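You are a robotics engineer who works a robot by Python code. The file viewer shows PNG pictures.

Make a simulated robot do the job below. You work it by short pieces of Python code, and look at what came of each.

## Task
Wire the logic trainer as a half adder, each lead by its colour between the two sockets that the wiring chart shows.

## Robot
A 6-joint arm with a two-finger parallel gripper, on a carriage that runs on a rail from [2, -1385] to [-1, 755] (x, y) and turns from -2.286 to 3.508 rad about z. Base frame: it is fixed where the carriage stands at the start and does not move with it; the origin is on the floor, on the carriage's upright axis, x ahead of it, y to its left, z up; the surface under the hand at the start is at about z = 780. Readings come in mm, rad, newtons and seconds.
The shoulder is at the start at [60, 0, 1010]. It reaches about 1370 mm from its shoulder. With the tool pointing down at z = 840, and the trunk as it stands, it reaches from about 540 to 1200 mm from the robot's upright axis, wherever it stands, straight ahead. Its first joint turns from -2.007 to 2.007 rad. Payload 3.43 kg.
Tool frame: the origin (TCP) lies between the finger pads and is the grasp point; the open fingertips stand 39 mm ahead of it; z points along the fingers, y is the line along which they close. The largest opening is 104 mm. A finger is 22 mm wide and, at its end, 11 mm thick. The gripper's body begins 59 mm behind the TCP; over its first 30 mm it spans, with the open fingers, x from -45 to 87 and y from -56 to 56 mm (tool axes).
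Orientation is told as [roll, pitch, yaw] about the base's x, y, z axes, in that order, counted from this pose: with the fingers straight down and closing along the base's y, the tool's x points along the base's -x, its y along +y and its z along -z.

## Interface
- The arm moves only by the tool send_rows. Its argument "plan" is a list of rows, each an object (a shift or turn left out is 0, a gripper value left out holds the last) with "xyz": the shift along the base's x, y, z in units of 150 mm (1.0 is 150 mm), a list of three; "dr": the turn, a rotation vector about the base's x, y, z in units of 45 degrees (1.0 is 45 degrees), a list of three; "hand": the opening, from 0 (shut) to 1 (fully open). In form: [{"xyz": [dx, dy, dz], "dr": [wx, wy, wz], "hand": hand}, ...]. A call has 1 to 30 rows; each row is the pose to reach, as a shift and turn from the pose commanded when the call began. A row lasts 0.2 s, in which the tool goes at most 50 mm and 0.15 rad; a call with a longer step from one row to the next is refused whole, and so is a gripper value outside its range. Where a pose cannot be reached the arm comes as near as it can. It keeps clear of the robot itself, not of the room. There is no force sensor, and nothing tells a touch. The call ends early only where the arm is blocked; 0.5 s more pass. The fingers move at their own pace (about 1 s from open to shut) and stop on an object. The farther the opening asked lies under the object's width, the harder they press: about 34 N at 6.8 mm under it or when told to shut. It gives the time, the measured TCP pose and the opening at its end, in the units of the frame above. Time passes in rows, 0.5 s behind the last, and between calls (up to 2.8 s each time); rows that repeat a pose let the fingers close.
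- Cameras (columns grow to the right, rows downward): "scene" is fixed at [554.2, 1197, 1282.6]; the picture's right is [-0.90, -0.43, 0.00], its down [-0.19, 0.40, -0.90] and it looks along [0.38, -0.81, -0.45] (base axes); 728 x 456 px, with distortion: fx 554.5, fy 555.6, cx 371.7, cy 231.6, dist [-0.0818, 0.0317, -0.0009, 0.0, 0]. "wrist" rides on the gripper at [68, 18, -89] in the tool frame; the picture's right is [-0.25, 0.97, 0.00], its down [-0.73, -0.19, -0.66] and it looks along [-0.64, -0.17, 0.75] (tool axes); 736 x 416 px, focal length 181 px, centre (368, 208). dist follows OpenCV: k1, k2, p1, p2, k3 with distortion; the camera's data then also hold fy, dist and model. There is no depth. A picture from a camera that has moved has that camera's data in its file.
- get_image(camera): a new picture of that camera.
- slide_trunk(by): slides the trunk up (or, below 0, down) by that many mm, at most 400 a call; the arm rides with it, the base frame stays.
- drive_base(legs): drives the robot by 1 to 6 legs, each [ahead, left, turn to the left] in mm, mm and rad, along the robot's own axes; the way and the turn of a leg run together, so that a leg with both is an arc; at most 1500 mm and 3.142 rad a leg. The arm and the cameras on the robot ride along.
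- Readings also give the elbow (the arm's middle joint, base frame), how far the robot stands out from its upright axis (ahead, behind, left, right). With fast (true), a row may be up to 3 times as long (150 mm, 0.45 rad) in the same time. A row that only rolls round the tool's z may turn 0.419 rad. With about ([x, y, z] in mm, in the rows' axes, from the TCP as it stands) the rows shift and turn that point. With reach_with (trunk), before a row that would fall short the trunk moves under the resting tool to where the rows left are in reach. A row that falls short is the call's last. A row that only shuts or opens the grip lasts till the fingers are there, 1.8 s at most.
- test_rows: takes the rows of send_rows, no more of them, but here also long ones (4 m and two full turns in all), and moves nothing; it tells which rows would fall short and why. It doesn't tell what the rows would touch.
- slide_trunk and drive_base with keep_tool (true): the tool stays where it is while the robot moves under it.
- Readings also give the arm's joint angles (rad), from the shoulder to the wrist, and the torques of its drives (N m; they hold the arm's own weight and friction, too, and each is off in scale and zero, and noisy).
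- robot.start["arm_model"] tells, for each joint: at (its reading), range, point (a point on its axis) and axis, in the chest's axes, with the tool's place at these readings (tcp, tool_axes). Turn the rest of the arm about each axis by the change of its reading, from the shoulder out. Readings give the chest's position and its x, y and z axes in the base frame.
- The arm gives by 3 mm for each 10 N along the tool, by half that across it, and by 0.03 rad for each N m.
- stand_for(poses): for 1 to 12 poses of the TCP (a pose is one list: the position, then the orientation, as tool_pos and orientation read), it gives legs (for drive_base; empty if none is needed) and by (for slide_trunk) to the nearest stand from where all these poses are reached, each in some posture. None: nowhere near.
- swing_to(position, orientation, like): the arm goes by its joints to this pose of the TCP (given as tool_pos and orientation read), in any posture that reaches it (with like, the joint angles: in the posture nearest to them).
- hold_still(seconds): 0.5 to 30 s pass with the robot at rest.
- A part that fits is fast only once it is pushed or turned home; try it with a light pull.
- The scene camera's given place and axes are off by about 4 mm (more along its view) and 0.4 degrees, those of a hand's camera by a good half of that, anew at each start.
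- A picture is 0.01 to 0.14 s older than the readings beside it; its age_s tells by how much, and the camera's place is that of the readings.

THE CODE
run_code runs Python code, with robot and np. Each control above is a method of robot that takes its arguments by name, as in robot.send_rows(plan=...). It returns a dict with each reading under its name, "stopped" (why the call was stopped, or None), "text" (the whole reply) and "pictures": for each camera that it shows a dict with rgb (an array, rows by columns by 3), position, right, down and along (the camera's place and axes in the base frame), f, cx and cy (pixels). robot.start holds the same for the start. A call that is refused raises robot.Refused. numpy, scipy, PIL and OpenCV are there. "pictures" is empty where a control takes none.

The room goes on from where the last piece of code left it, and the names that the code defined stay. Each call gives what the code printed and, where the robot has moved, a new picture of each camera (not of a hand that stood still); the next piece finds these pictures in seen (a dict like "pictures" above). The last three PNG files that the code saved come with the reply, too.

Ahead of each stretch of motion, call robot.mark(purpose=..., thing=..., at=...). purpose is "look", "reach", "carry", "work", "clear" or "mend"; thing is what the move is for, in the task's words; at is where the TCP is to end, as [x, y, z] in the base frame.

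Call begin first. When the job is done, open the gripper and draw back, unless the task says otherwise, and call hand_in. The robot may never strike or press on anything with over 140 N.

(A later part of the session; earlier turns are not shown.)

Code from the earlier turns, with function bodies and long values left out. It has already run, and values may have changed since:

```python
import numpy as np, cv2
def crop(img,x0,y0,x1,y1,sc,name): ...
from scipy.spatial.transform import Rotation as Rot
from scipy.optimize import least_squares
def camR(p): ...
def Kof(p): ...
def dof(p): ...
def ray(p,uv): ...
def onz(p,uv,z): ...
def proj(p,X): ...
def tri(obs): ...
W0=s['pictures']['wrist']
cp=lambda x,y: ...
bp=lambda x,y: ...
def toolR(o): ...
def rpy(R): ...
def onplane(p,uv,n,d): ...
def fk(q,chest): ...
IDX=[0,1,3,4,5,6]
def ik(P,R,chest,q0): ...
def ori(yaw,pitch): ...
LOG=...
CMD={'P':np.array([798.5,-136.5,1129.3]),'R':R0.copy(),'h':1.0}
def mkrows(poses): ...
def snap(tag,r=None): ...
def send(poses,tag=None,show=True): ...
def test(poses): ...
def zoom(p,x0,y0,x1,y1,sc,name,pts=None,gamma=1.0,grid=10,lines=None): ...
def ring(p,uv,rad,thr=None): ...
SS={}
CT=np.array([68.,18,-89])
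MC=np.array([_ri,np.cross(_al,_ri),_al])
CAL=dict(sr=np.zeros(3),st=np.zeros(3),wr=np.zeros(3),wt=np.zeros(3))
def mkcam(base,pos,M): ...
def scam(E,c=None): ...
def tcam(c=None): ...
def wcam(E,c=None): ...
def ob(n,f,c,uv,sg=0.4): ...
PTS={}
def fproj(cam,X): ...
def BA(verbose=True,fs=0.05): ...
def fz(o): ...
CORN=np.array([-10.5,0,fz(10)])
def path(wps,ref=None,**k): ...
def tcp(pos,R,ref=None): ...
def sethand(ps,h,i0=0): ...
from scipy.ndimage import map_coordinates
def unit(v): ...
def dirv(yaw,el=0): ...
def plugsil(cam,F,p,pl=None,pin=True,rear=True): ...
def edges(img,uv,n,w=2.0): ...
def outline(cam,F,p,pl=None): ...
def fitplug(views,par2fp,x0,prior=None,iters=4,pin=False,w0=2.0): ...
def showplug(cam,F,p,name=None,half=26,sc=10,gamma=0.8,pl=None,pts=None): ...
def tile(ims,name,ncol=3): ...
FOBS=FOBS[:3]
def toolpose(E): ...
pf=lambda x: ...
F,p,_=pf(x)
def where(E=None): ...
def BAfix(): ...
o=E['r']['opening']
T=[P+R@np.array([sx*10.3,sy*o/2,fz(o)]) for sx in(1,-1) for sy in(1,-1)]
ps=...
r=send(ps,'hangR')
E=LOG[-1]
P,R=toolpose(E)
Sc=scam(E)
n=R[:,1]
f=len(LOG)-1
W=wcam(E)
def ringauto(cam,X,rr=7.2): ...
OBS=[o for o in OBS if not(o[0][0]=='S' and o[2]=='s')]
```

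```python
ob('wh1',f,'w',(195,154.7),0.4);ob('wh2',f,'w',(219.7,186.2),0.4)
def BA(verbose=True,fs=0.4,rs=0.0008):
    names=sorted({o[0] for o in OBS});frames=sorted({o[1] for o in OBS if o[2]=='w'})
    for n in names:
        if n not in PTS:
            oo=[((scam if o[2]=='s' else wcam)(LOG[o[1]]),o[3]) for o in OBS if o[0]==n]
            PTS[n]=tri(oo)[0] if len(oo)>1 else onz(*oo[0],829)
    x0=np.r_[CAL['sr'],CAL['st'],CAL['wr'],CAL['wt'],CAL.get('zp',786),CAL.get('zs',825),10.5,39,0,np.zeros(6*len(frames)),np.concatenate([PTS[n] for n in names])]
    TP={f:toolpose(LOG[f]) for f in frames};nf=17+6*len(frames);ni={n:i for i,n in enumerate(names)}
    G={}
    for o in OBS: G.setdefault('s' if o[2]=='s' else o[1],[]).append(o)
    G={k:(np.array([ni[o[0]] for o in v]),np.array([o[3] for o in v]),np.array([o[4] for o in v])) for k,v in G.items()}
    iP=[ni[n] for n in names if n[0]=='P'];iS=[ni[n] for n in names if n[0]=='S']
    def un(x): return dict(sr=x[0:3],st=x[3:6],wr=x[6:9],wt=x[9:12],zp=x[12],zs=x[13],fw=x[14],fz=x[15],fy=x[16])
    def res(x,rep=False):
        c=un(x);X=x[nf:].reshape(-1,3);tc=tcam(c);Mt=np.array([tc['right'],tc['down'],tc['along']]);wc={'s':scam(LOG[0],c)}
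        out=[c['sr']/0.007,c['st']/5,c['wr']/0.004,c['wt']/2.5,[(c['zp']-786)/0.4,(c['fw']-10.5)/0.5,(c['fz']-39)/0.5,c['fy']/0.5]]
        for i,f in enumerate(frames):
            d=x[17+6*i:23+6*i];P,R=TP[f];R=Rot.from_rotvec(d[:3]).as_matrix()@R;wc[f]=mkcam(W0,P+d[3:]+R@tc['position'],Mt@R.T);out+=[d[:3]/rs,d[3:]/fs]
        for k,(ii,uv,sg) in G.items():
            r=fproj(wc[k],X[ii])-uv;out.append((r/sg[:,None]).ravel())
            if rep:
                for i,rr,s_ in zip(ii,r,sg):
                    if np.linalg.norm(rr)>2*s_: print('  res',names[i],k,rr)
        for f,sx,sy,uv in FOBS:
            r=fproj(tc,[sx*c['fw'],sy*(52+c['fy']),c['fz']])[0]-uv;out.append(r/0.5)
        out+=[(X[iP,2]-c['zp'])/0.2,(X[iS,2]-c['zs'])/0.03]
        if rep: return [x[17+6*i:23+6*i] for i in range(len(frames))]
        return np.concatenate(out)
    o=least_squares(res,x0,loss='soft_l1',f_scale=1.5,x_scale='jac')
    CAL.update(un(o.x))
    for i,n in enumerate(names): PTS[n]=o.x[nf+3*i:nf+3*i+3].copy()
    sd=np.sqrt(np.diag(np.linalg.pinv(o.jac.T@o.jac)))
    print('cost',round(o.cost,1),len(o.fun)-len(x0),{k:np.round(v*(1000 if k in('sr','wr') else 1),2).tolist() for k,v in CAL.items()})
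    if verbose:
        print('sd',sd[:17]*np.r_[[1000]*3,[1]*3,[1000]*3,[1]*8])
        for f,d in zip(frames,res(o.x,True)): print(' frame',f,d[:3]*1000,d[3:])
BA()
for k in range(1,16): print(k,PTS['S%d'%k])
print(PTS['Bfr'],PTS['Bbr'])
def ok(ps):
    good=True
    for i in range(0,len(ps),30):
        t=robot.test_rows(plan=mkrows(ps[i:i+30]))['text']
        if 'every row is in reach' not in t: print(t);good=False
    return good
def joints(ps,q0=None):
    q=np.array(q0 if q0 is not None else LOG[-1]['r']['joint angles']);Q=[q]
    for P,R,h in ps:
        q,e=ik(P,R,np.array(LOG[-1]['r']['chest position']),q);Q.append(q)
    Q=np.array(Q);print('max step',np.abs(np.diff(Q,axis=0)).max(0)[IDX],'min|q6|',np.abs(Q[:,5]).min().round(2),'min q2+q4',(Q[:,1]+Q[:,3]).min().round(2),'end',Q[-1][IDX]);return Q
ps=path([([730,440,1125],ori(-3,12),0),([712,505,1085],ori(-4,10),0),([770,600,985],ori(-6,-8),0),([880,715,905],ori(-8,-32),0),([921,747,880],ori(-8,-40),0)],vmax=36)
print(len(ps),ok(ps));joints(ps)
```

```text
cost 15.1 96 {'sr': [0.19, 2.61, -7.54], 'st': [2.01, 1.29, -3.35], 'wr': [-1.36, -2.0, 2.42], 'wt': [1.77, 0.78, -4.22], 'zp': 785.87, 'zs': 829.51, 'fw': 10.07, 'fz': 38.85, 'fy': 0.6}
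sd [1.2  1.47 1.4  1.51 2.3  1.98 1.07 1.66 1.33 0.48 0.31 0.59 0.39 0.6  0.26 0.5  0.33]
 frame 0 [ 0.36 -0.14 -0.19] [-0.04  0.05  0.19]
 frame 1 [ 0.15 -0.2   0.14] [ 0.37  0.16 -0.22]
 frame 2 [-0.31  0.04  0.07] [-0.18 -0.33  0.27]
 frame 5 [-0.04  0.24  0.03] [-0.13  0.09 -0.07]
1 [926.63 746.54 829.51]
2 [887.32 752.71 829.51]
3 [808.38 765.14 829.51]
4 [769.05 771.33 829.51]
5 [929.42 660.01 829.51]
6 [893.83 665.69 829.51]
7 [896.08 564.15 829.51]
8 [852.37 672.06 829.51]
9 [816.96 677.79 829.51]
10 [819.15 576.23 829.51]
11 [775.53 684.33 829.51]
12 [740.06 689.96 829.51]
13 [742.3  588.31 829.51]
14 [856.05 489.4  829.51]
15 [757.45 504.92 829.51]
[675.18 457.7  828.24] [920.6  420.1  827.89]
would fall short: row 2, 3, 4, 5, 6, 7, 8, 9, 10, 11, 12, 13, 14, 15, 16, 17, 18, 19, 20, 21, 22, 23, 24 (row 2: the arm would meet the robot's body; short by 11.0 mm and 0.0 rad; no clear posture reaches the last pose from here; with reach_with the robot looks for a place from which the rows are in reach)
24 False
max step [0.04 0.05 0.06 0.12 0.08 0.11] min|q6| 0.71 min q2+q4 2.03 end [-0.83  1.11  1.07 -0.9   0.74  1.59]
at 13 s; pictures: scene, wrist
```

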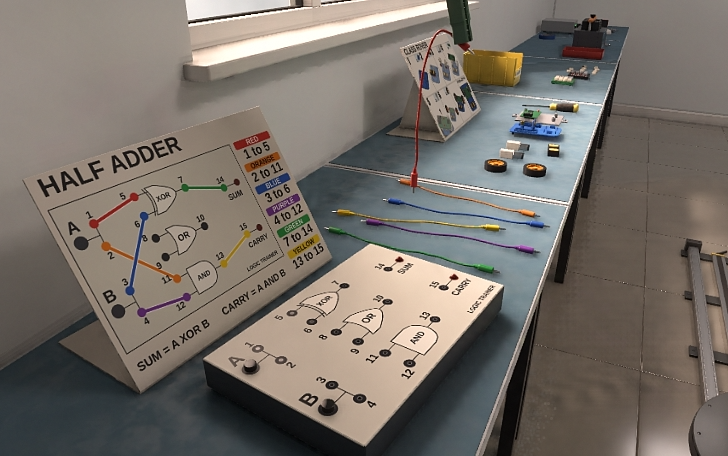

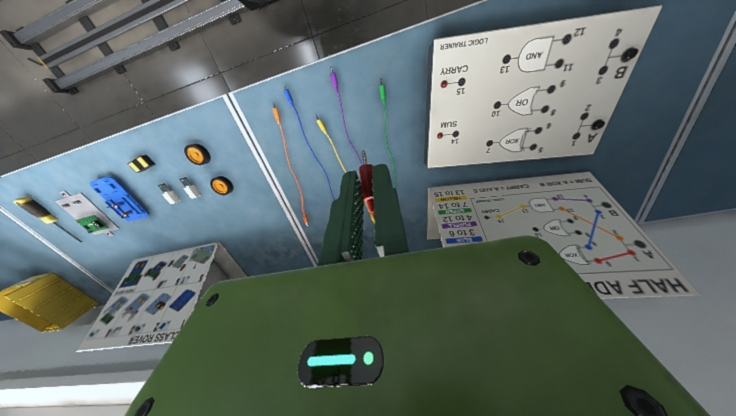

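```python
ch=np.array(LOG[-1]['r']['chest position'])
def t1(P,R): return robot.test_rows(plan=mkrows([(P,R,0)]))['text']
for q1 in(-0.1,-0.4,-0.6,-0.85):
  for q2 in(0.5,0.8,1.1):
    s_=''
    for sm in(1.7,1.8,1.9,2.0,2.1,2.2,2.3,2.4):
        q=np.array([q1,q2,0,sm-q2,0,1.0,0]);P,R,_=fk(q,ch);t=t1(P,R);s_+=' ok' if 'every row' in t else ' --'
    print(q1,q2,s_)
for n,G,yw,pt in [('a',[730,440,1125],-3,12),('b',[712,505,1085],-4,10),('c',[770,600,985],-6,-8),('d',[880,715,905],-8,-32),('e',[921,747,880],-8,-40),('p2',[790,540,831],57,50)]:
    R=ori(yw,pt);P=np.array(G)-R@CORN;print(n,t1(P,R),ik(P,R,ch,[-0.6,0.8,0,1.3,-0.2,1.2,0.5])[0])
```

```text
-0.1 0.5  ok ok ok ok ok ok ok ok
-0.1 0.8  ok ok ok ok ok ok ok ok
-0.1 1.1  ok ok ok ok ok ok ok ok
-0.4 0.5  -- -- -- -- -- -- -- --
-0.4 0.8  -- -- -- -- -- -- -- --
-0.4 1.1  -- -- -- -- -- -- -- --
-0.6 0.5  -- -- -- -- -- -- -- --
-0.6 0.8  -- -- -- -- -- -- -- --
-0.6 1.1  -- -- -- -- -- -- -- --
-0.85 0.5  -- -- -- -- -- -- -- --
-0.85 0.8  -- -- -- -- -- -- -- --
-0.85 1.1  -- -- -- -- -- -- -- --
a would fall short: row 1 (row 1: the arm would meet the robot's body; short by 161.0 mm and 0.052 rad; no clear posture reaches the last pose from here; with reach_with the robot looks for a place from which the rows are in reach) [-0.55  0.58  0.    1.55  0.13  1.19  0.55]
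b would fall short: row 1 (row 1: the arm would meet the robot's body; short by 235.0 mm and 0.087 rad; no clear posture reaches the last pose from here; with reach_with the robot looks for a place from which the rows are in reach) [-0.64  0.63  0.    1.55  0.13  1.1   0.64]
c would fall short: row 1 (row 1: the arm would meet the robot's body; short by 345.0 mm and 0.384 rad; no clear posture reaches the last pose from here; with reach_with the robot looks for a place from which the rows are in reach) [-0.74  0.77  0.    1.49 -0.15  0.8   0.94]
d would fall short: row 1 (row 1: the arm would meet the robot's body; short by 488.0 mm and 0.803 rad; no clear posture reaches the last pose from here; with reach_with the robot looks for a place from which the rows are in reach) [-0.82  1.01  0.    1.21 -0.72  0.72  1.46]
e would fall short: row 1 (row 1: the arm would meet the robot's body; short by 535.0 mm and 0.942 rad; no clear posture reaches the last pose from here; with reach_with the robot looks for a place from which the rows are in reach) [-0.83  1.11  0.    1.07 -0.9   0.74  1.59]
p2 would fall short: row 1 (row 1: the arm would meet the robot's body; short by 405.0 mm and 1.169 rad; no clear posture reaches the last pose from here; with reach_with the robot looks for a place from which the rows are in reach) [-0.69  1.22  0.    0.94 -0.24  1.83 -0.26]
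at 14 s; pictures: scene, wrist
```

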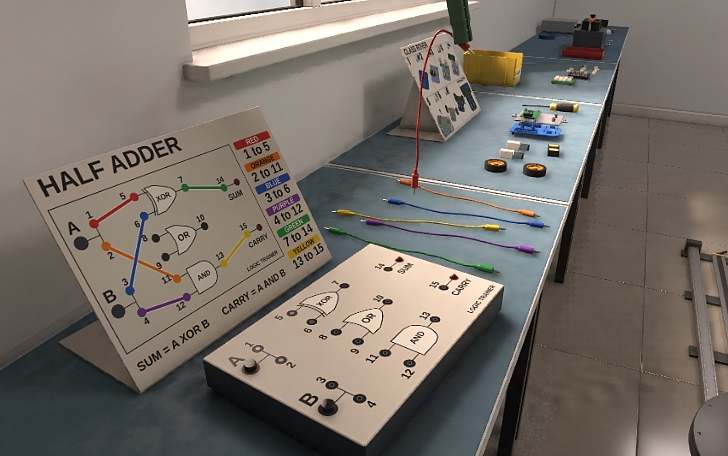

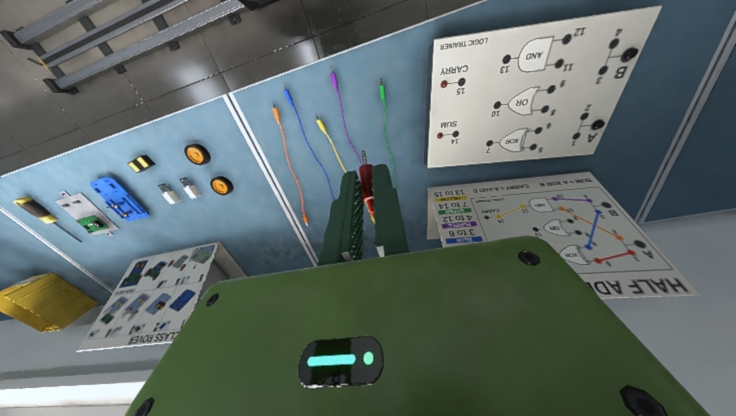

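```python
for q2,q4 in((0.5,1.9),(0.8,1.5),(1.1,1.1)):
    s_=''
    for q1 in(-1.5,-1.0,-0.38,-0.36,-0.34,0.2,0.3,0.35,0.4,0.5,0.6,0.8,1.0,1.3):
        q=np.array([q1,q2,0,q4,0,0.8,0]);P,R,_=fk(q,ch);t=t1(P,R);s_+=' %.2f:%s'%(q1,'ok' if 'every row' in t else '--')
    print(q2,s_)
poses=[]
for G,yw,pt in [([717,78,781],-9,50),([926,746,848],-8,-40),([740,690,848],-8,-40),([790,540,831],57,50)]:
    R=ori(yw,pt);poses.append([float(v) for v in np.r_[np.array(G)-R@CORN,rpy(R)]])
print(robot.stand_for(poses=poses)['text'])
```

```text
0.5  -1.50:-- -1.00:-- -0.38:-- -0.36:ok -0.34:ok 0.20:ok 0.30:ok 0.35:ok 0.40:-- 0.50:-- 0.60:-- 0.80:-- 1.00:-- 1.30:--
0.8  -1.50:-- -1.00:-- -0.38:-- -0.36:ok -0.34:ok 0.20:ok 0.30:ok 0.35:ok 0.40:-- 0.50:-- 0.60:-- 0.80:-- 1.00:-- 1.30:--
1.1  -1.50:-- -1.00:-- -0.38:-- -0.36:ok -0.34:ok 0.20:ok 0.30:ok 0.35:ok 0.40:-- 0.50:-- 0.60:-- 0.80:-- 1.00:-- 1.30:--
legs: None
by: None
at 14 s; pictures: scene, wrist
```

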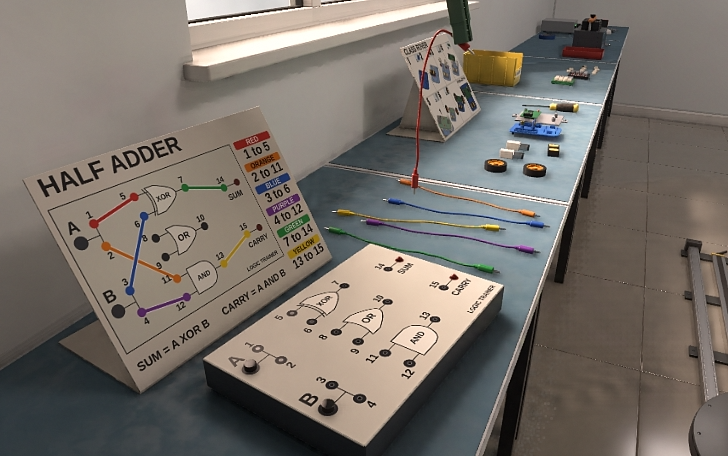

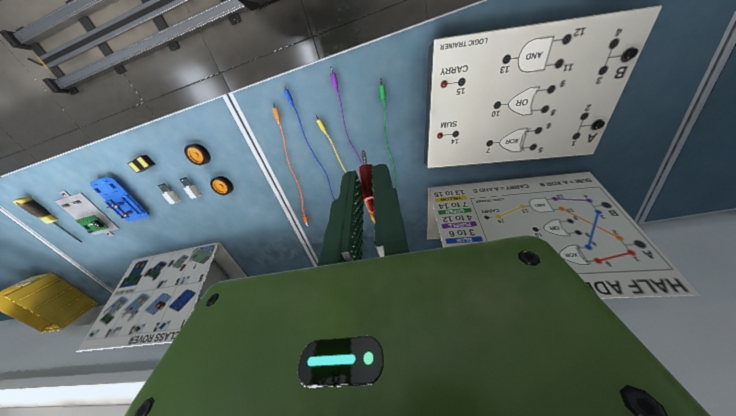

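```python
_fk=fk
def chestof(r):
    A=np.array(r['chest axes'],float).T;u,_,vt=np.linalg.svd(A);return np.array(r['chest position'],float),u@vt
def fk(q,chest):
    if not isinstance(chest,tuple): chest=(chest,np.eye(3))
    p,R,pts=_fk(q,np.zeros(3));return chest[0]+chest[1]@p,chest[1]@R,[chest[0]+chest[1]@a for a in pts]
def toolpose(E):
    Rc=camR(E['wrist']).T@MC;Pc=np.array(E['wrist']['position'])-Rc@CT
    ch=chestof(E['r']);Pf,Rf,_=fk(E['r']['joint angles'],ch);Pf=Pf-np.array([0.4,0.4,0.8])
    Pr=np.array(E['r']['tool_pos']);Rr=toolR(E['r']['orientation'])
    R=Rot.from_matrix([Rc,Rf,Rr]).mean([0.4,0.35,0.25]).as_matrix()
    return 0.4*Pc+0.4*Pf+0.2*Pr,R
def joints(ps,q0=None):
    q=np.array(q0 if q0 is not None else LOG[-1]['r']['joint angles']);Q=[q];ch=chestof(LOG[-1]['r'])
    for P,R,h in ps:
        q,e=ik(P,R,ch,q);Q.append(q)
    Q=np.array(Q);print('n',len(ps),'max step',np.abs(np.diff(Q,axis=0)).max(0)[IDX],'q6',Q[:,5].min().round(2),Q[:,5].max().round(2),'q1',Q[:,0].min().round(3),Q[:,0].max().round(3),'end',Q[-1][IDX]);return Q
def sources(E=None):
    E=E or LOG[-1];P,R=toolpose(E);Rc=camR(E['wrist']).T@MC;Pc=np.array(E['wrist']['position'])-Rc@CT;Pf,Rf,_=fk(E['r']['joint angles'],chestof(E['r']))
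    print('cam',Pc-P,'fk',Pf-P,'read',E['r']['tool_pos']-P,'cmd',E['cmd'][0]-P)
def turn(a,keep,tag,left=0):
    r=robot.drive_base(legs=[[0,left,a]],keep_tool=keep) if keep else robot.drive_base(legs=[[0,left,a]])
    print(r['text']);E=snap(tag,r);P,R=toolpose(E);CMD['P'],CMD['R']=P.copy(),R.copy();E['cmd']=(P.copy(),R.copy());where();sources();return r
r=turn(0.57,True,'turn1')
W=wcam(LOG[-1])
for k in (1,4,7,14,15):
    c,er,rr=ringauto(W,PTS['S%d'%k]);print(k,c-fproj(W,PTS['S%d'%k])[0],round(er,2),round(rr,2))
```

```text
t: 19.2
tool_pos: [812.0, 310.1, 1182.0]
orientation: [0.001, 0.236, -0.006]
opening: 12.2
joint angles: [0.239, 0.597, 0.0, 1.436, 0.079, 1.332, 0.309]
joint torques: [-0.64, -62.31, -2.85, -12.43, 0.66, 0.61, 0.12]
elbow: [454.9, 173.1, 1555.6]
trunk travel left (down, up): [-625.0, 365.0]
robot x, y, heading: [2.2, 1.0, 0.575]
stands out: [958.0, 983.0, 903.0, 1434.0]
chest position: [0.9, 0.1, 1011.1]
chest axes: [[0.8419, 0.5397, 0.0], [-0.5397, 0.8419, 0.0001], [0.0, 0.0, 1.0]]
corner [ 818.5   310.71 1158.38] act-cmd [0. 0. 0.] rot [0. 0. 0.]
cam [ 0.93 -0.23 -0.45] fk [0.17 0.95 1.31] read [-1.39 -0.64 -0.12] cmd [0. 0. 0.]
1 [-0.79 -0.02] 0.05 7.09
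4 [-0.88  0.2 ] 0.04 7.26
7 [-0.53 -0.09] 0.03 6.94
14 [-0.47 -0.02] 0.04 6.92
15 [-0.47  0.04] 0.04 6.99
at 19 s; pictures: scene, wrist
```

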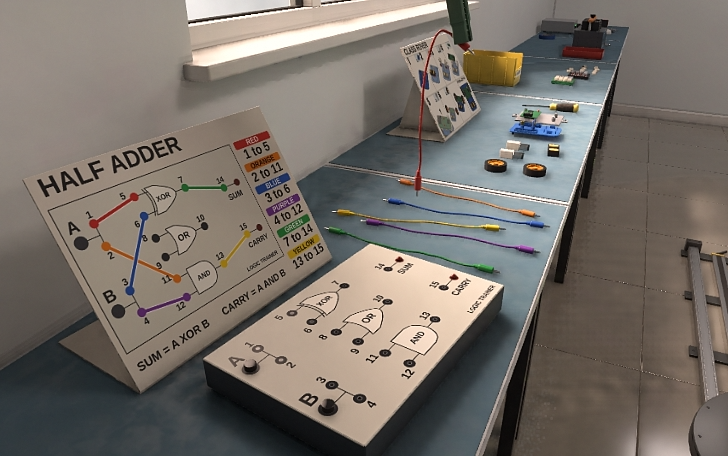

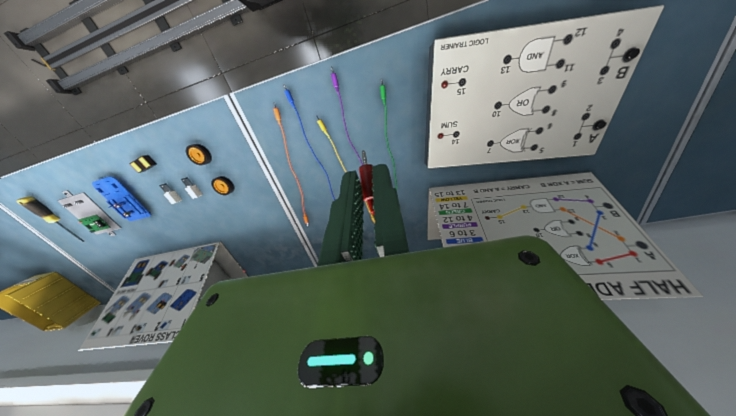

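```python
E=LOG[-1];P,R=toolpose(E);n=R[:,1]
print('hanging tip',onplane(scam(E),(418,197),n,n@P))
def tview(E):
    t=tcam();t['rgb']=E['wrist']['rgb'];return t
al=np.radians(50);pT=np.array([np.cos(al),0,np.sin(al)]);upT=np.array([np.sin(al),0,-np.cos(al)])
PL=dict(rb=6.0,Lb=25.5,Lp=13.5)
FT=CORN+5.4*upT+18.5*pT
ims=[showplug(tview(LOG[i]),FT,pT,half=28,sc=11) for i in(4,len(LOG)-1)];tile(ims,'a.png')
TIP=FT+13.5*pT;print(FT,TIP)
SK=lambda k:PTS['S%d'%k].copy()
Ri=ori(8,-40);hov=SK(1)+[0,0,14]-Ri@(TIP-CORN)
ps=path([([745,430,1145],ori(0,12),0),([722,508,1100],ori(2,10),0),([775,595,990],ori(5,-8),0),([880,712,905],ori(8,-32),0),(hov,Ri,0)],vmax=34)
joints(ps);good=ok(ps);print(good,hov)
if good:
    r=send(ps,'hovS1');where();sources();E=LOG[-1];P,R=toolpose(E)
    ims=[showplug(c,P+R@FT,R@pT,half=h,sc=s_,pts=fproj(c,SK(1))) for c,h,s_ in((wcam(E),50,7),(scam(E),35,10))];tile(ims,'b.png')
```

```text
hanging tip [873.7  310.33 881.9 ]
[ 5.53  0.   32.59] [14.21  0.   42.94]
n 25 max step [0.04 0.04 0.04 0.14 0.1  0.12] q6 0.46 1.33 q1 -0.195 0.239 end [-0.19  1.05  1.23 -1.    0.46  1.45]
True [931.97 747.29 875.51]
hovS1 t 24.6 pos [910.2, 744.6, 884.8] err [ 0.13  0.39 -0.73] rerr mrad [1.98 2.43 1.3 ] open 12.2 q [-0.195, 1.049, 0.0, 1.227, -0.993, 0.464, 1.447] tq [0.09, -83.35, -4.95, -13.4, 0.14, 0.48, 0.51] chest [0.9, 0.1, 1011.1]
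corner [932.41 748.2  876.41] act-cmd [0.44 0.91 0.9 ] rot [0.81 0.27 1.26]
cam [0.45 0.01 0.29] fk [0.11 0.63 1.33] read [-0.32 -0.49 -1.64] cmd [-0.44 -0.88 -0.9 ]
at 25 s; pictures: scene, wrist, a.png, b.png
```

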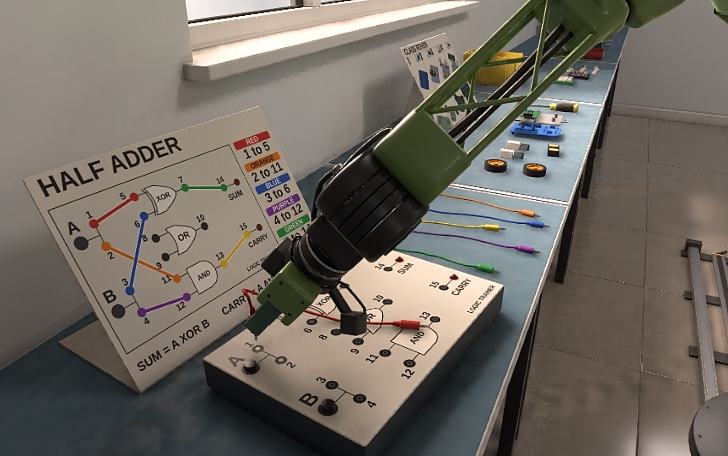

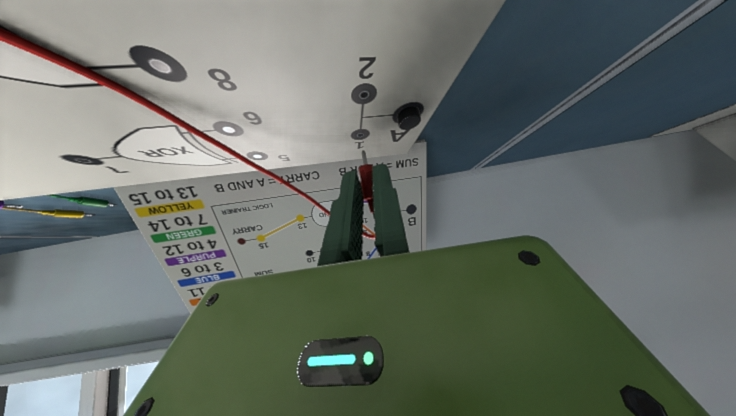

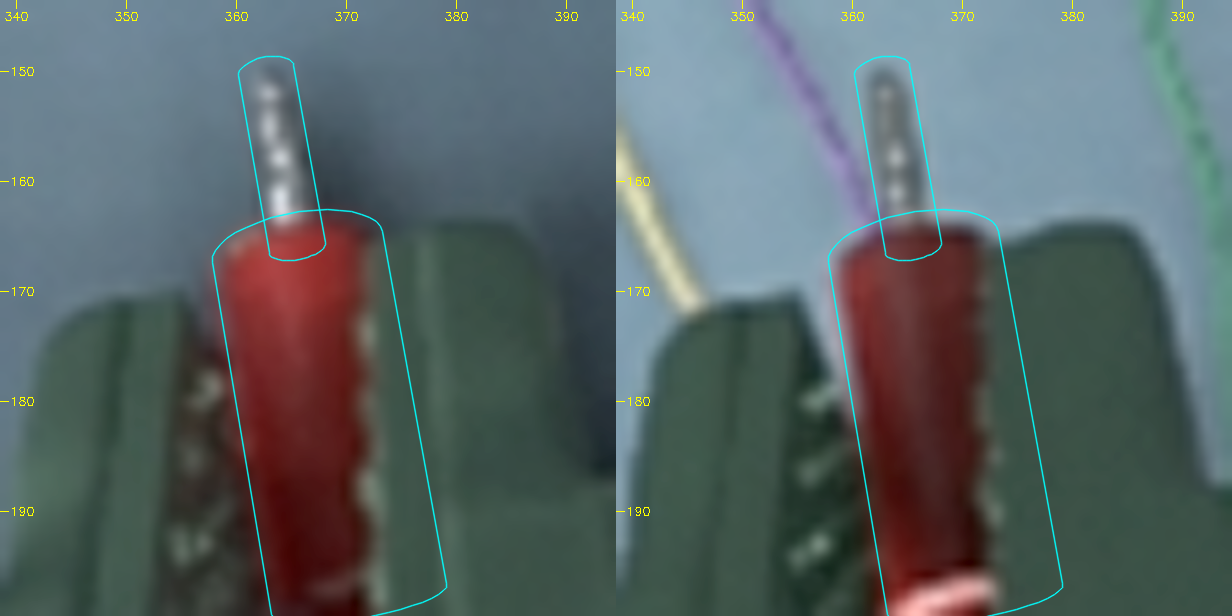

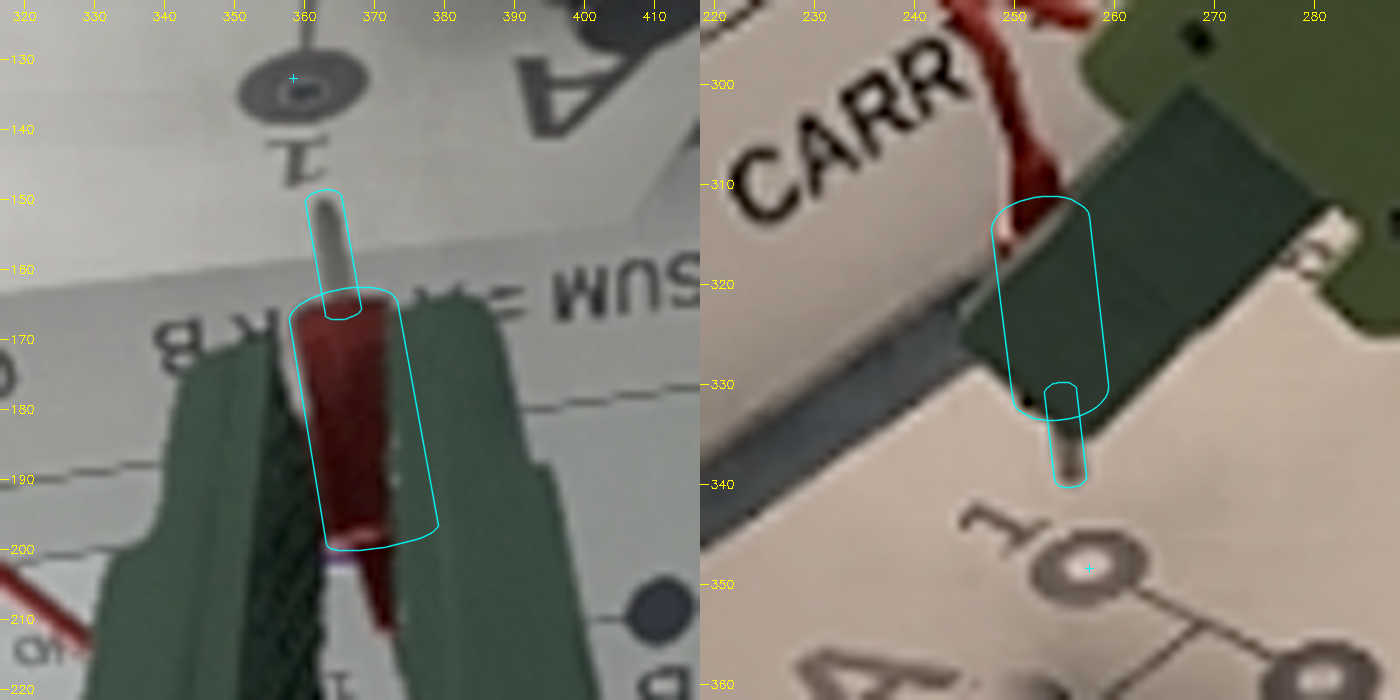

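```python
f=len(LOG)-1;E=LOG[f];W=wcam(E)
for k in (1,2,5,6,7,8):
    c,er,rr=ringauto(W,PTS['S%d'%k]);print(k,c,c-fproj(W,PTS['S%d'%k])[0],round(er,2),round(rr,2));ob('S%d'%k,f,'w',c,0.2 if k!=8 else 0.4)
W=wcam(LOG[f-1])
for k in range(1,16):
    c,er,rr=ringauto(W,PTS['S%d'%k]);ob('S%d'%k,f-1,'w',c,0.2)
BA()
for k in (1,2,5,12,15): print(k,SK(k))
def avgimg(cam,n=6):
    return np.mean([robot.get_image(camera=cam)['pictures'][cam]['rgb'].astype(float) for i in range(n)],0)
zoom(E['wrist'],335,70,395,175,12,'a.png');zoom(E['scene'],240,322,290,368,22,'b.png',grid=5);zoom(E['wrist'],110,30,280,170,7,'c.png')
```

```text
1 [359.8  134.21] [1.35 1.54] 0.1 7.37
2 [363.57  93.98] [2.11 2.3 ] 0.12 7.4
5 [257.12 155.55] [1.82 1.26] 0.09 7.31
6 [228.36 128.77] [2.45 1.98] 0.12 7.48
7 [ 82.86 159.72] [3.07 1.78] 0.12 7.28
8 [159.74  64.88] [4.83 3.79] 0.11 7.38
cost 18.8 138 {'sr': [0.94, 3.37, -7.72], 'st': [2.36, 2.57, -1.43], 'wr': [-2.54, -3.35, 2.44], 'wt': [2.29, 0.69, -4.6], 'zp': 786.11, 'zs': 829.97, 'fw': 10.13, 'fz': 38.95, 'fy': 0.8}
sd [0.97 1.25 1.05 1.05 0.97 1.27 0.79 1.19 0.91 0.35 0.29 0.37 0.34 0.44 0.26 0.46 0.3 ]
 frame 0 [ 0.18 -0.01 -0.26] [-0.1  -0.    0.11]
 frame 1 [-0.06 -0.07  0.29] [ 0.33  0.11 -0.32]
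 frame 2 [-0.29  0.03  0.18] [-0.15 -0.28  0.18]
 frame 5 [-0.26  0.27 -0.09] [-0.15  0.03 -0.05]
 frame 6 [ 0.85 -0.32  0.01] [0.15 0.32 0.28]
 frame 7 [0.05 0.01 0.01] [-0.06 -0.18 -0.35]
1 [927.28 747.22 829.97]
2 [887.86 753.49 829.97]
5 [929.95 660.61 829.97]
12 [740.39 690.43 829.97]
15 [757.71 505.22 829.97]
at 25 s; pictures: a.png, b.png, c.png
```

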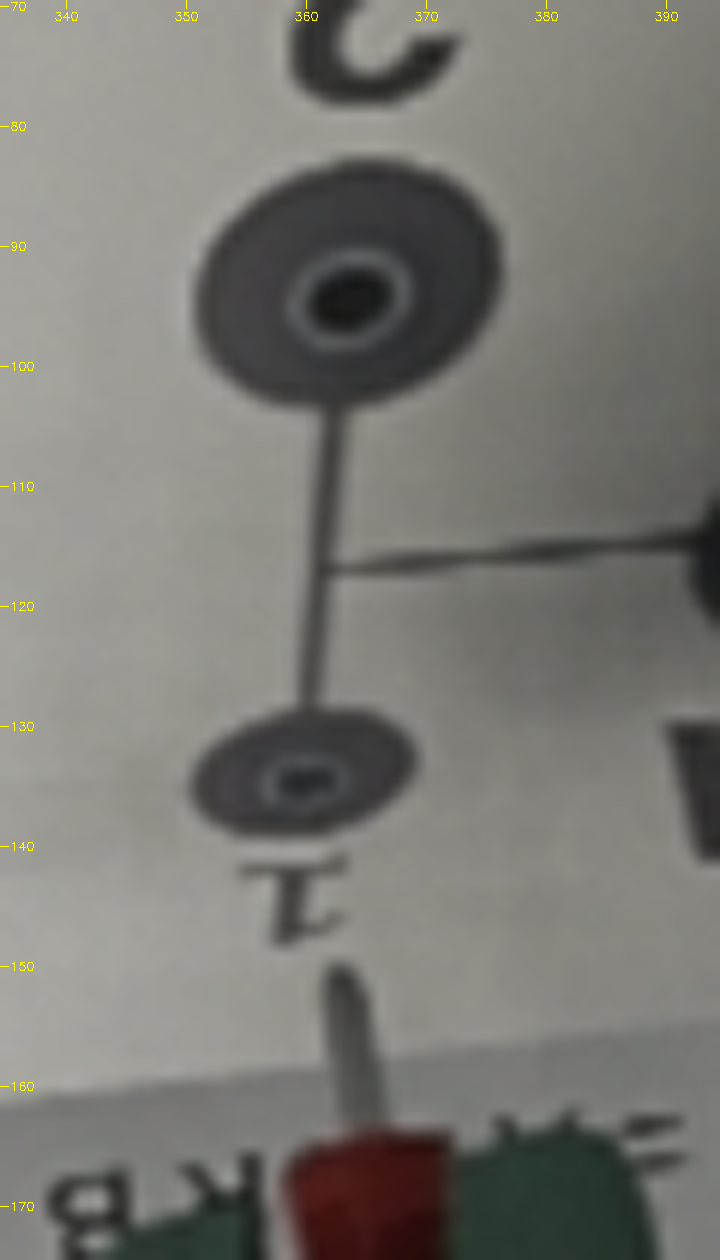

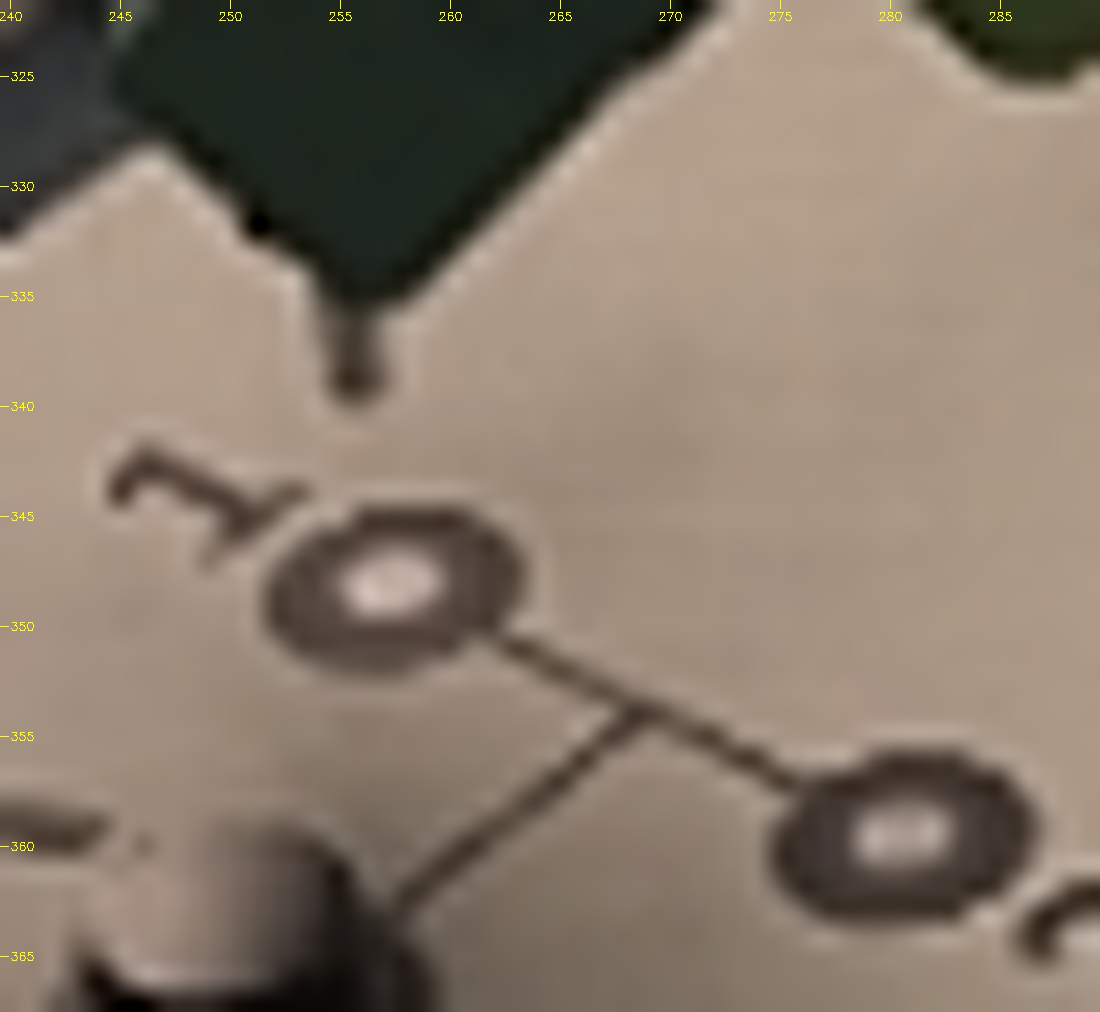

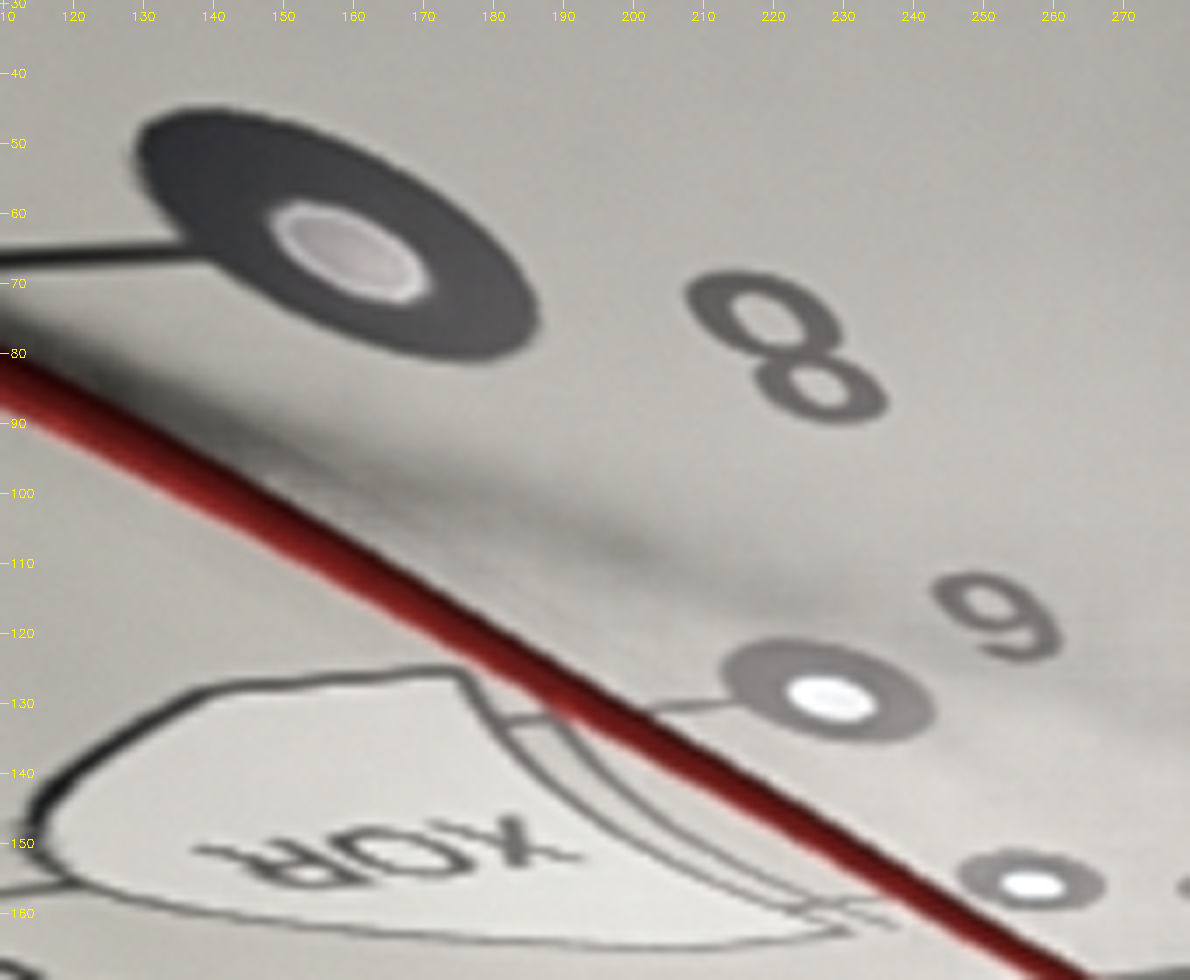

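```python
def camat(E,P,R):
    t=tcam();return mkcam(E['wrist'],P+R@t['position'],camR(t)@R.T)
def loc(E,ks,show=True):
    P,R=toolpose(E);W=camat(E,P,R);uv=[];X=[]
    for k in ks:
        q=fproj(W,SK(k))[0]
        if not(12<q[0]<724 and 12<q[1]<300) or (SK(k)-W['position'])@W['along']<20: continue
        try: c,er,rr=ringauto(W,SK(k))
        except Exception as ex: continue
        good=er<0.25 and 6.7<rr<7.8
        if show: print('  S',k,c,c-q,round(er,2),round(rr,2),good)
        if good: uv.append(c);X.append(SK(k))
    uv=np.array(uv);X=np.array(X)
    def res(x):
        c=camat(E,P+x[3:],Rot.from_rotvec(x[:3]).as_matrix()@R);d=(X-c['position'])@c['along'];sg=np.sqrt(0.15**2+(0.12*181/d)**2)
        return np.r_[((fproj(c,X)-uv)/sg[:,None]).ravel(),x[:3]/0.001,x[3:]/0.5]
    o=least_squares(res,np.zeros(6),loss='soft_l1',x_scale=[.001]*3+[1]*3);x=o.x
    if show: print('  loc corr',x[:3]*1000,x[3:],'cost',round(o.cost,1))
    E['pose']=(P+x[3:],Rot.from_rotvec(x[:3]).as_matrix()@R);return E['pose']
P,R=loc(E,[1,2,5,6,7,8]);W=camat(E,P,R);Sc=scam(E)
X,rs=tri([(W,np.array([363.0,151.4])),(Sc,np.array([255.6,338.8]))]);print('tip centre',X,rs,'rel socket',X-SK(1),'tool',R.T@(X-P),'model',TIP-1.5*pT)
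print('socket resid scene',fproj(Sc,SK(1))-SS[1],'axis',R@pT)
Xw=onplane(tcam(),(363.0,151.4),upT,upT@FT);print('by pick geometry',Xw,P+R@Xw-SK(1))
```

```text
S 1 [359.81 134.22] [0.3  0.46] 0.07 7.46 True
  S 2 [363.56  93.99] [0.45 0.53] 0.06 7.51 True
  S 5 [257.09 155.55] [0.25 0.36] 0.08 7.41 True
  S 6 [228.34 128.76] [0.33 0.53] 0.09 7.59 True
  S 7 [ 82.86 159.72] [0.35 0.52] 0.11 7.37 True
  S 8 [159.71  64.94] [0.56 0.85] 0.07 7.55 True
  loc corr [ 0.01 -0.02 -0.01] [-0.06 -0.17 -0.36] cost 0.4
tip centre [928.32 747.25 844.62] [array([-0.06,  0.23]), array([0.02, 0.14])] rel socket [ 1.04  0.03 14.65] tool [12.84 -0.24 43.34] model [13.24  0.   41.79]
socket resid scene [[-0.03 -0.05]] axis [-0.  0. -1.]
by pick geometry [13.52  0.03 42.12] [-0.29  0.11 15.15]
at 25 s; pictures: none, as the robot has not moved
```

```python
def rel(d,n=3,h=None,vmax=12):
    c=CMD['P']+CMD['R']@CORN;return path([(c+np.array(d,float),CMD['R'],CMD['h'] if h is None else h)],vmax=vmax,nmin=n)
robot.mark(purpose='work',thing='red plug into socket 1',at=tcp(SK(1)-[0,0,13.5]-Ri@(TIP-CORN),Ri))
r=send(rel([-0.7,-0.05,-11.5]),'nearS1');where();E=LOG[-1]
P,R=loc(E,[2,5,6,7,8]);W=camat(E,P,R);Sc=scam(E)
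tipc=np.array([12.84,-0.24,43.34]);print('by earlier tip',P+R@tipc-SK(1))
zoom(E['wrist'],340,128,385,175,20,'a.png',grid=5,pts=fproj(W,[SK(1),P+R@tipc]));zoom(E['scene'],240,330,280,362,26,'b.png',grid=5,pts=fproj(Sc,[SK(1),P+R@tipc]))
```

```text
nearS1 t 25.5 pos [909.4, 744.8, 875.0] err [0.03 0.64 0.97] rerr mrad [1.98 2.43 1.3 ] open 12.2 q [-0.195, 1.059, 0.0, 1.232, -1.019, 0.457, 1.475] tq [-1.92, -80.32, -3.8, -12.63, 0.16, 0.19, 0.08] chest [0.7, -0.0, 1011.1]
corner [931.19 747.49 864.89] act-cmd [-0.08  0.25  0.88] rot [ 0.68 -0.92  1.23]
  S 2 [367.84 112.89] [0.07 0.76] 0.06 7.52 True
  S 5 [259.48 169.21] [-0.06  0.62] 0.09 7.42 True
  S 6 [231.15 146.39] [-0.2   0.71] 0.08 7.58 True
  S 7 [ 84.24 176.66] [-0.49  0.58] 0.12 7.4 True
  S 8 [163.06  91.79] [-0.55  0.96] 0.09 7.59 True
  loc corr [-0.18 -0.01  0.14] [ 0.1   0.07 -0.54] cost 0.7
by earlier tip [ 0.03 -0.46  2.95]
at 26 s; pictures: scene, wrist, a.png, b.png
```

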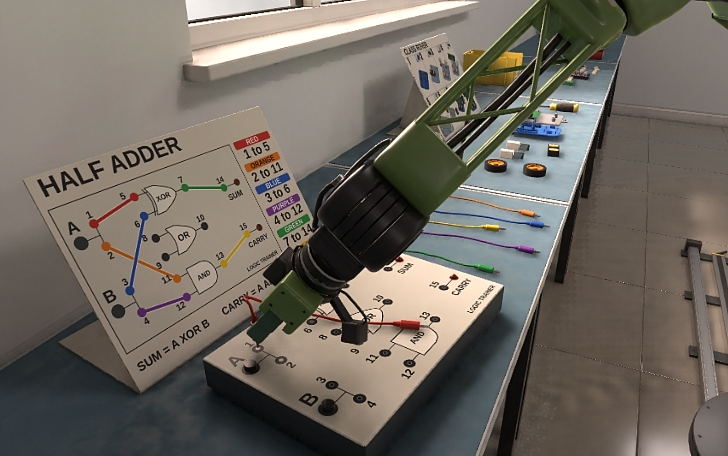

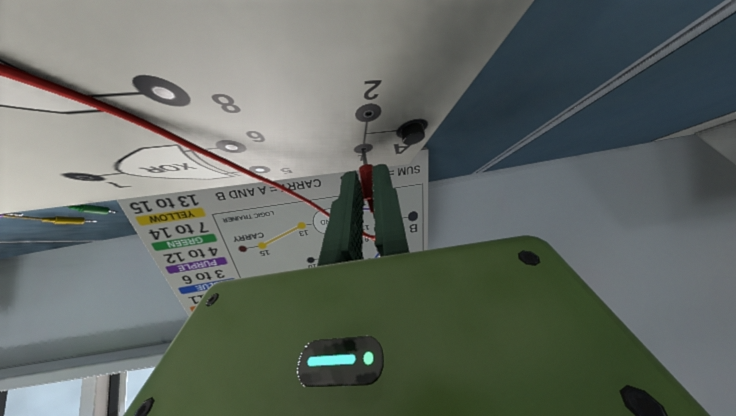

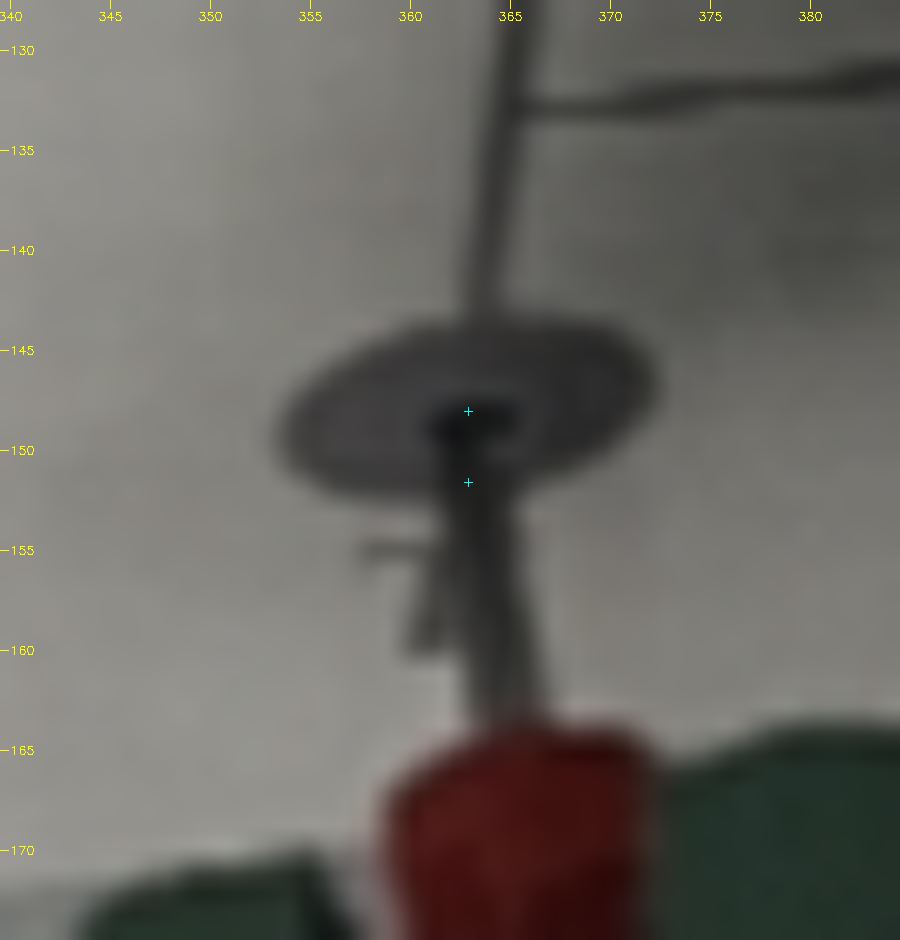

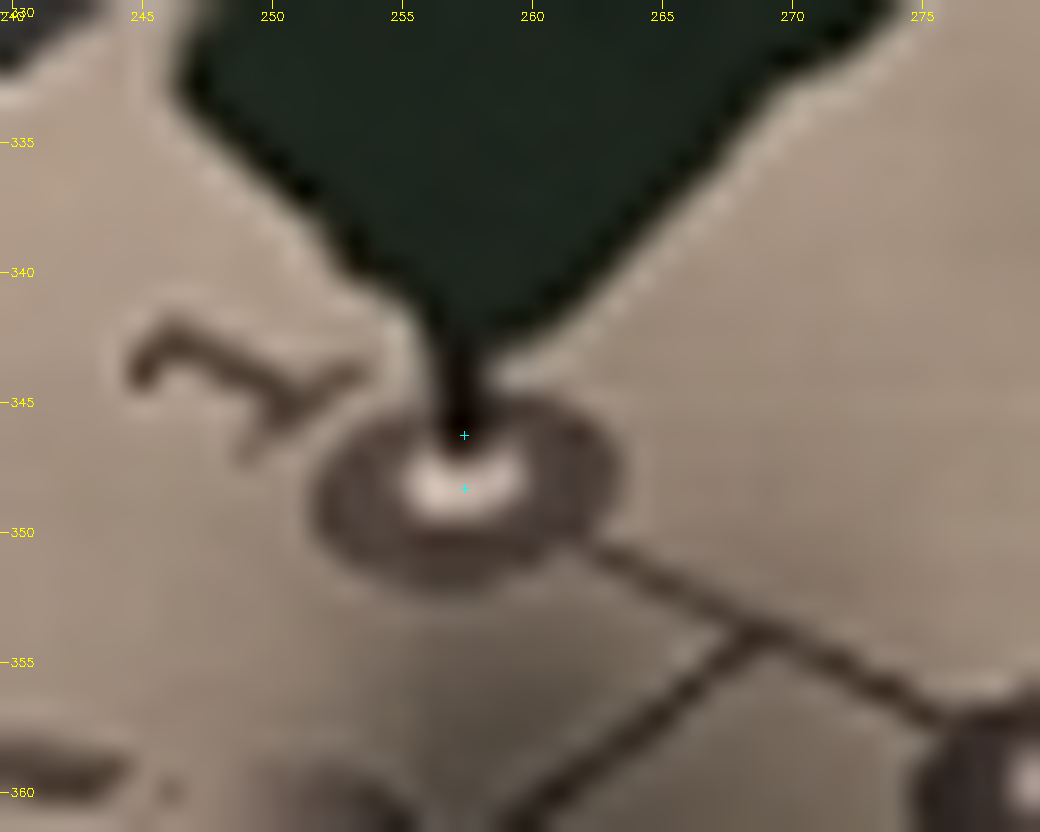

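```python
r=send(rel([0.2,0.4,-18.0],n=5),'inS1');where();E=LOG[-1]
P,R=loc(E,[2,5,6,7,8]);W=camat(E,P,R);Sc=scam(E)
print('tip centre rel',P+R@tipc-SK(1))
zoom(E['wrist'],335,140,395,205,15,'a.png',grid=5,pts=fproj(W,[SK(1),P+R@tipc]),gamma=0.7);zoom(E['scene'],235,320,285,365,20,'b.png',grid=5,pts=fproj(Sc,[SK(1)]),gamma=0.7)
```

```text
inS1 t 26.9 pos [909.0, 744.8, 860.8] err [-0.57  0.24  4.77] rerr mrad [ 1.71 -6.7  -0.98] open 12.2 q [-0.195, 1.073, 0.0, 1.234, -1.061, 0.449, 1.52] tq [-3.94, -75.47, -3.58, -7.91, 0.59, 0.17, 0.22] chest [0.6, -0.2, 1011.1]
corner [931.32 747.48 851.08] act-cmd [-0.15 -0.15  5.07] rot [ 1.74 -6.54 -0.18]
  S 2 [371.04 134.5 ] [-0.76  0.65] 0.09 7.46 True
  S 5 [259.74 184.85] [-0.85  0.23] 0.09 7.53 True
  S 6 [231.15 167.06] [-0.88  0.44] 0.09 7.54 True
  S 7 [ 81.31 197.07] [-1.28  0.12] 0.08 7.42 True
  S 8 [160.72 123.22] [-1.38  0.54] 0.1 7.6 True
  loc corr [-0.56 -0.12  0.85] [ 0.03  0.53 -0.22] cost 1.7
tip centre rel [  0.26   0.04 -10.57]
at 27 s; pictures: scene, wrist, a.png, b.png
```

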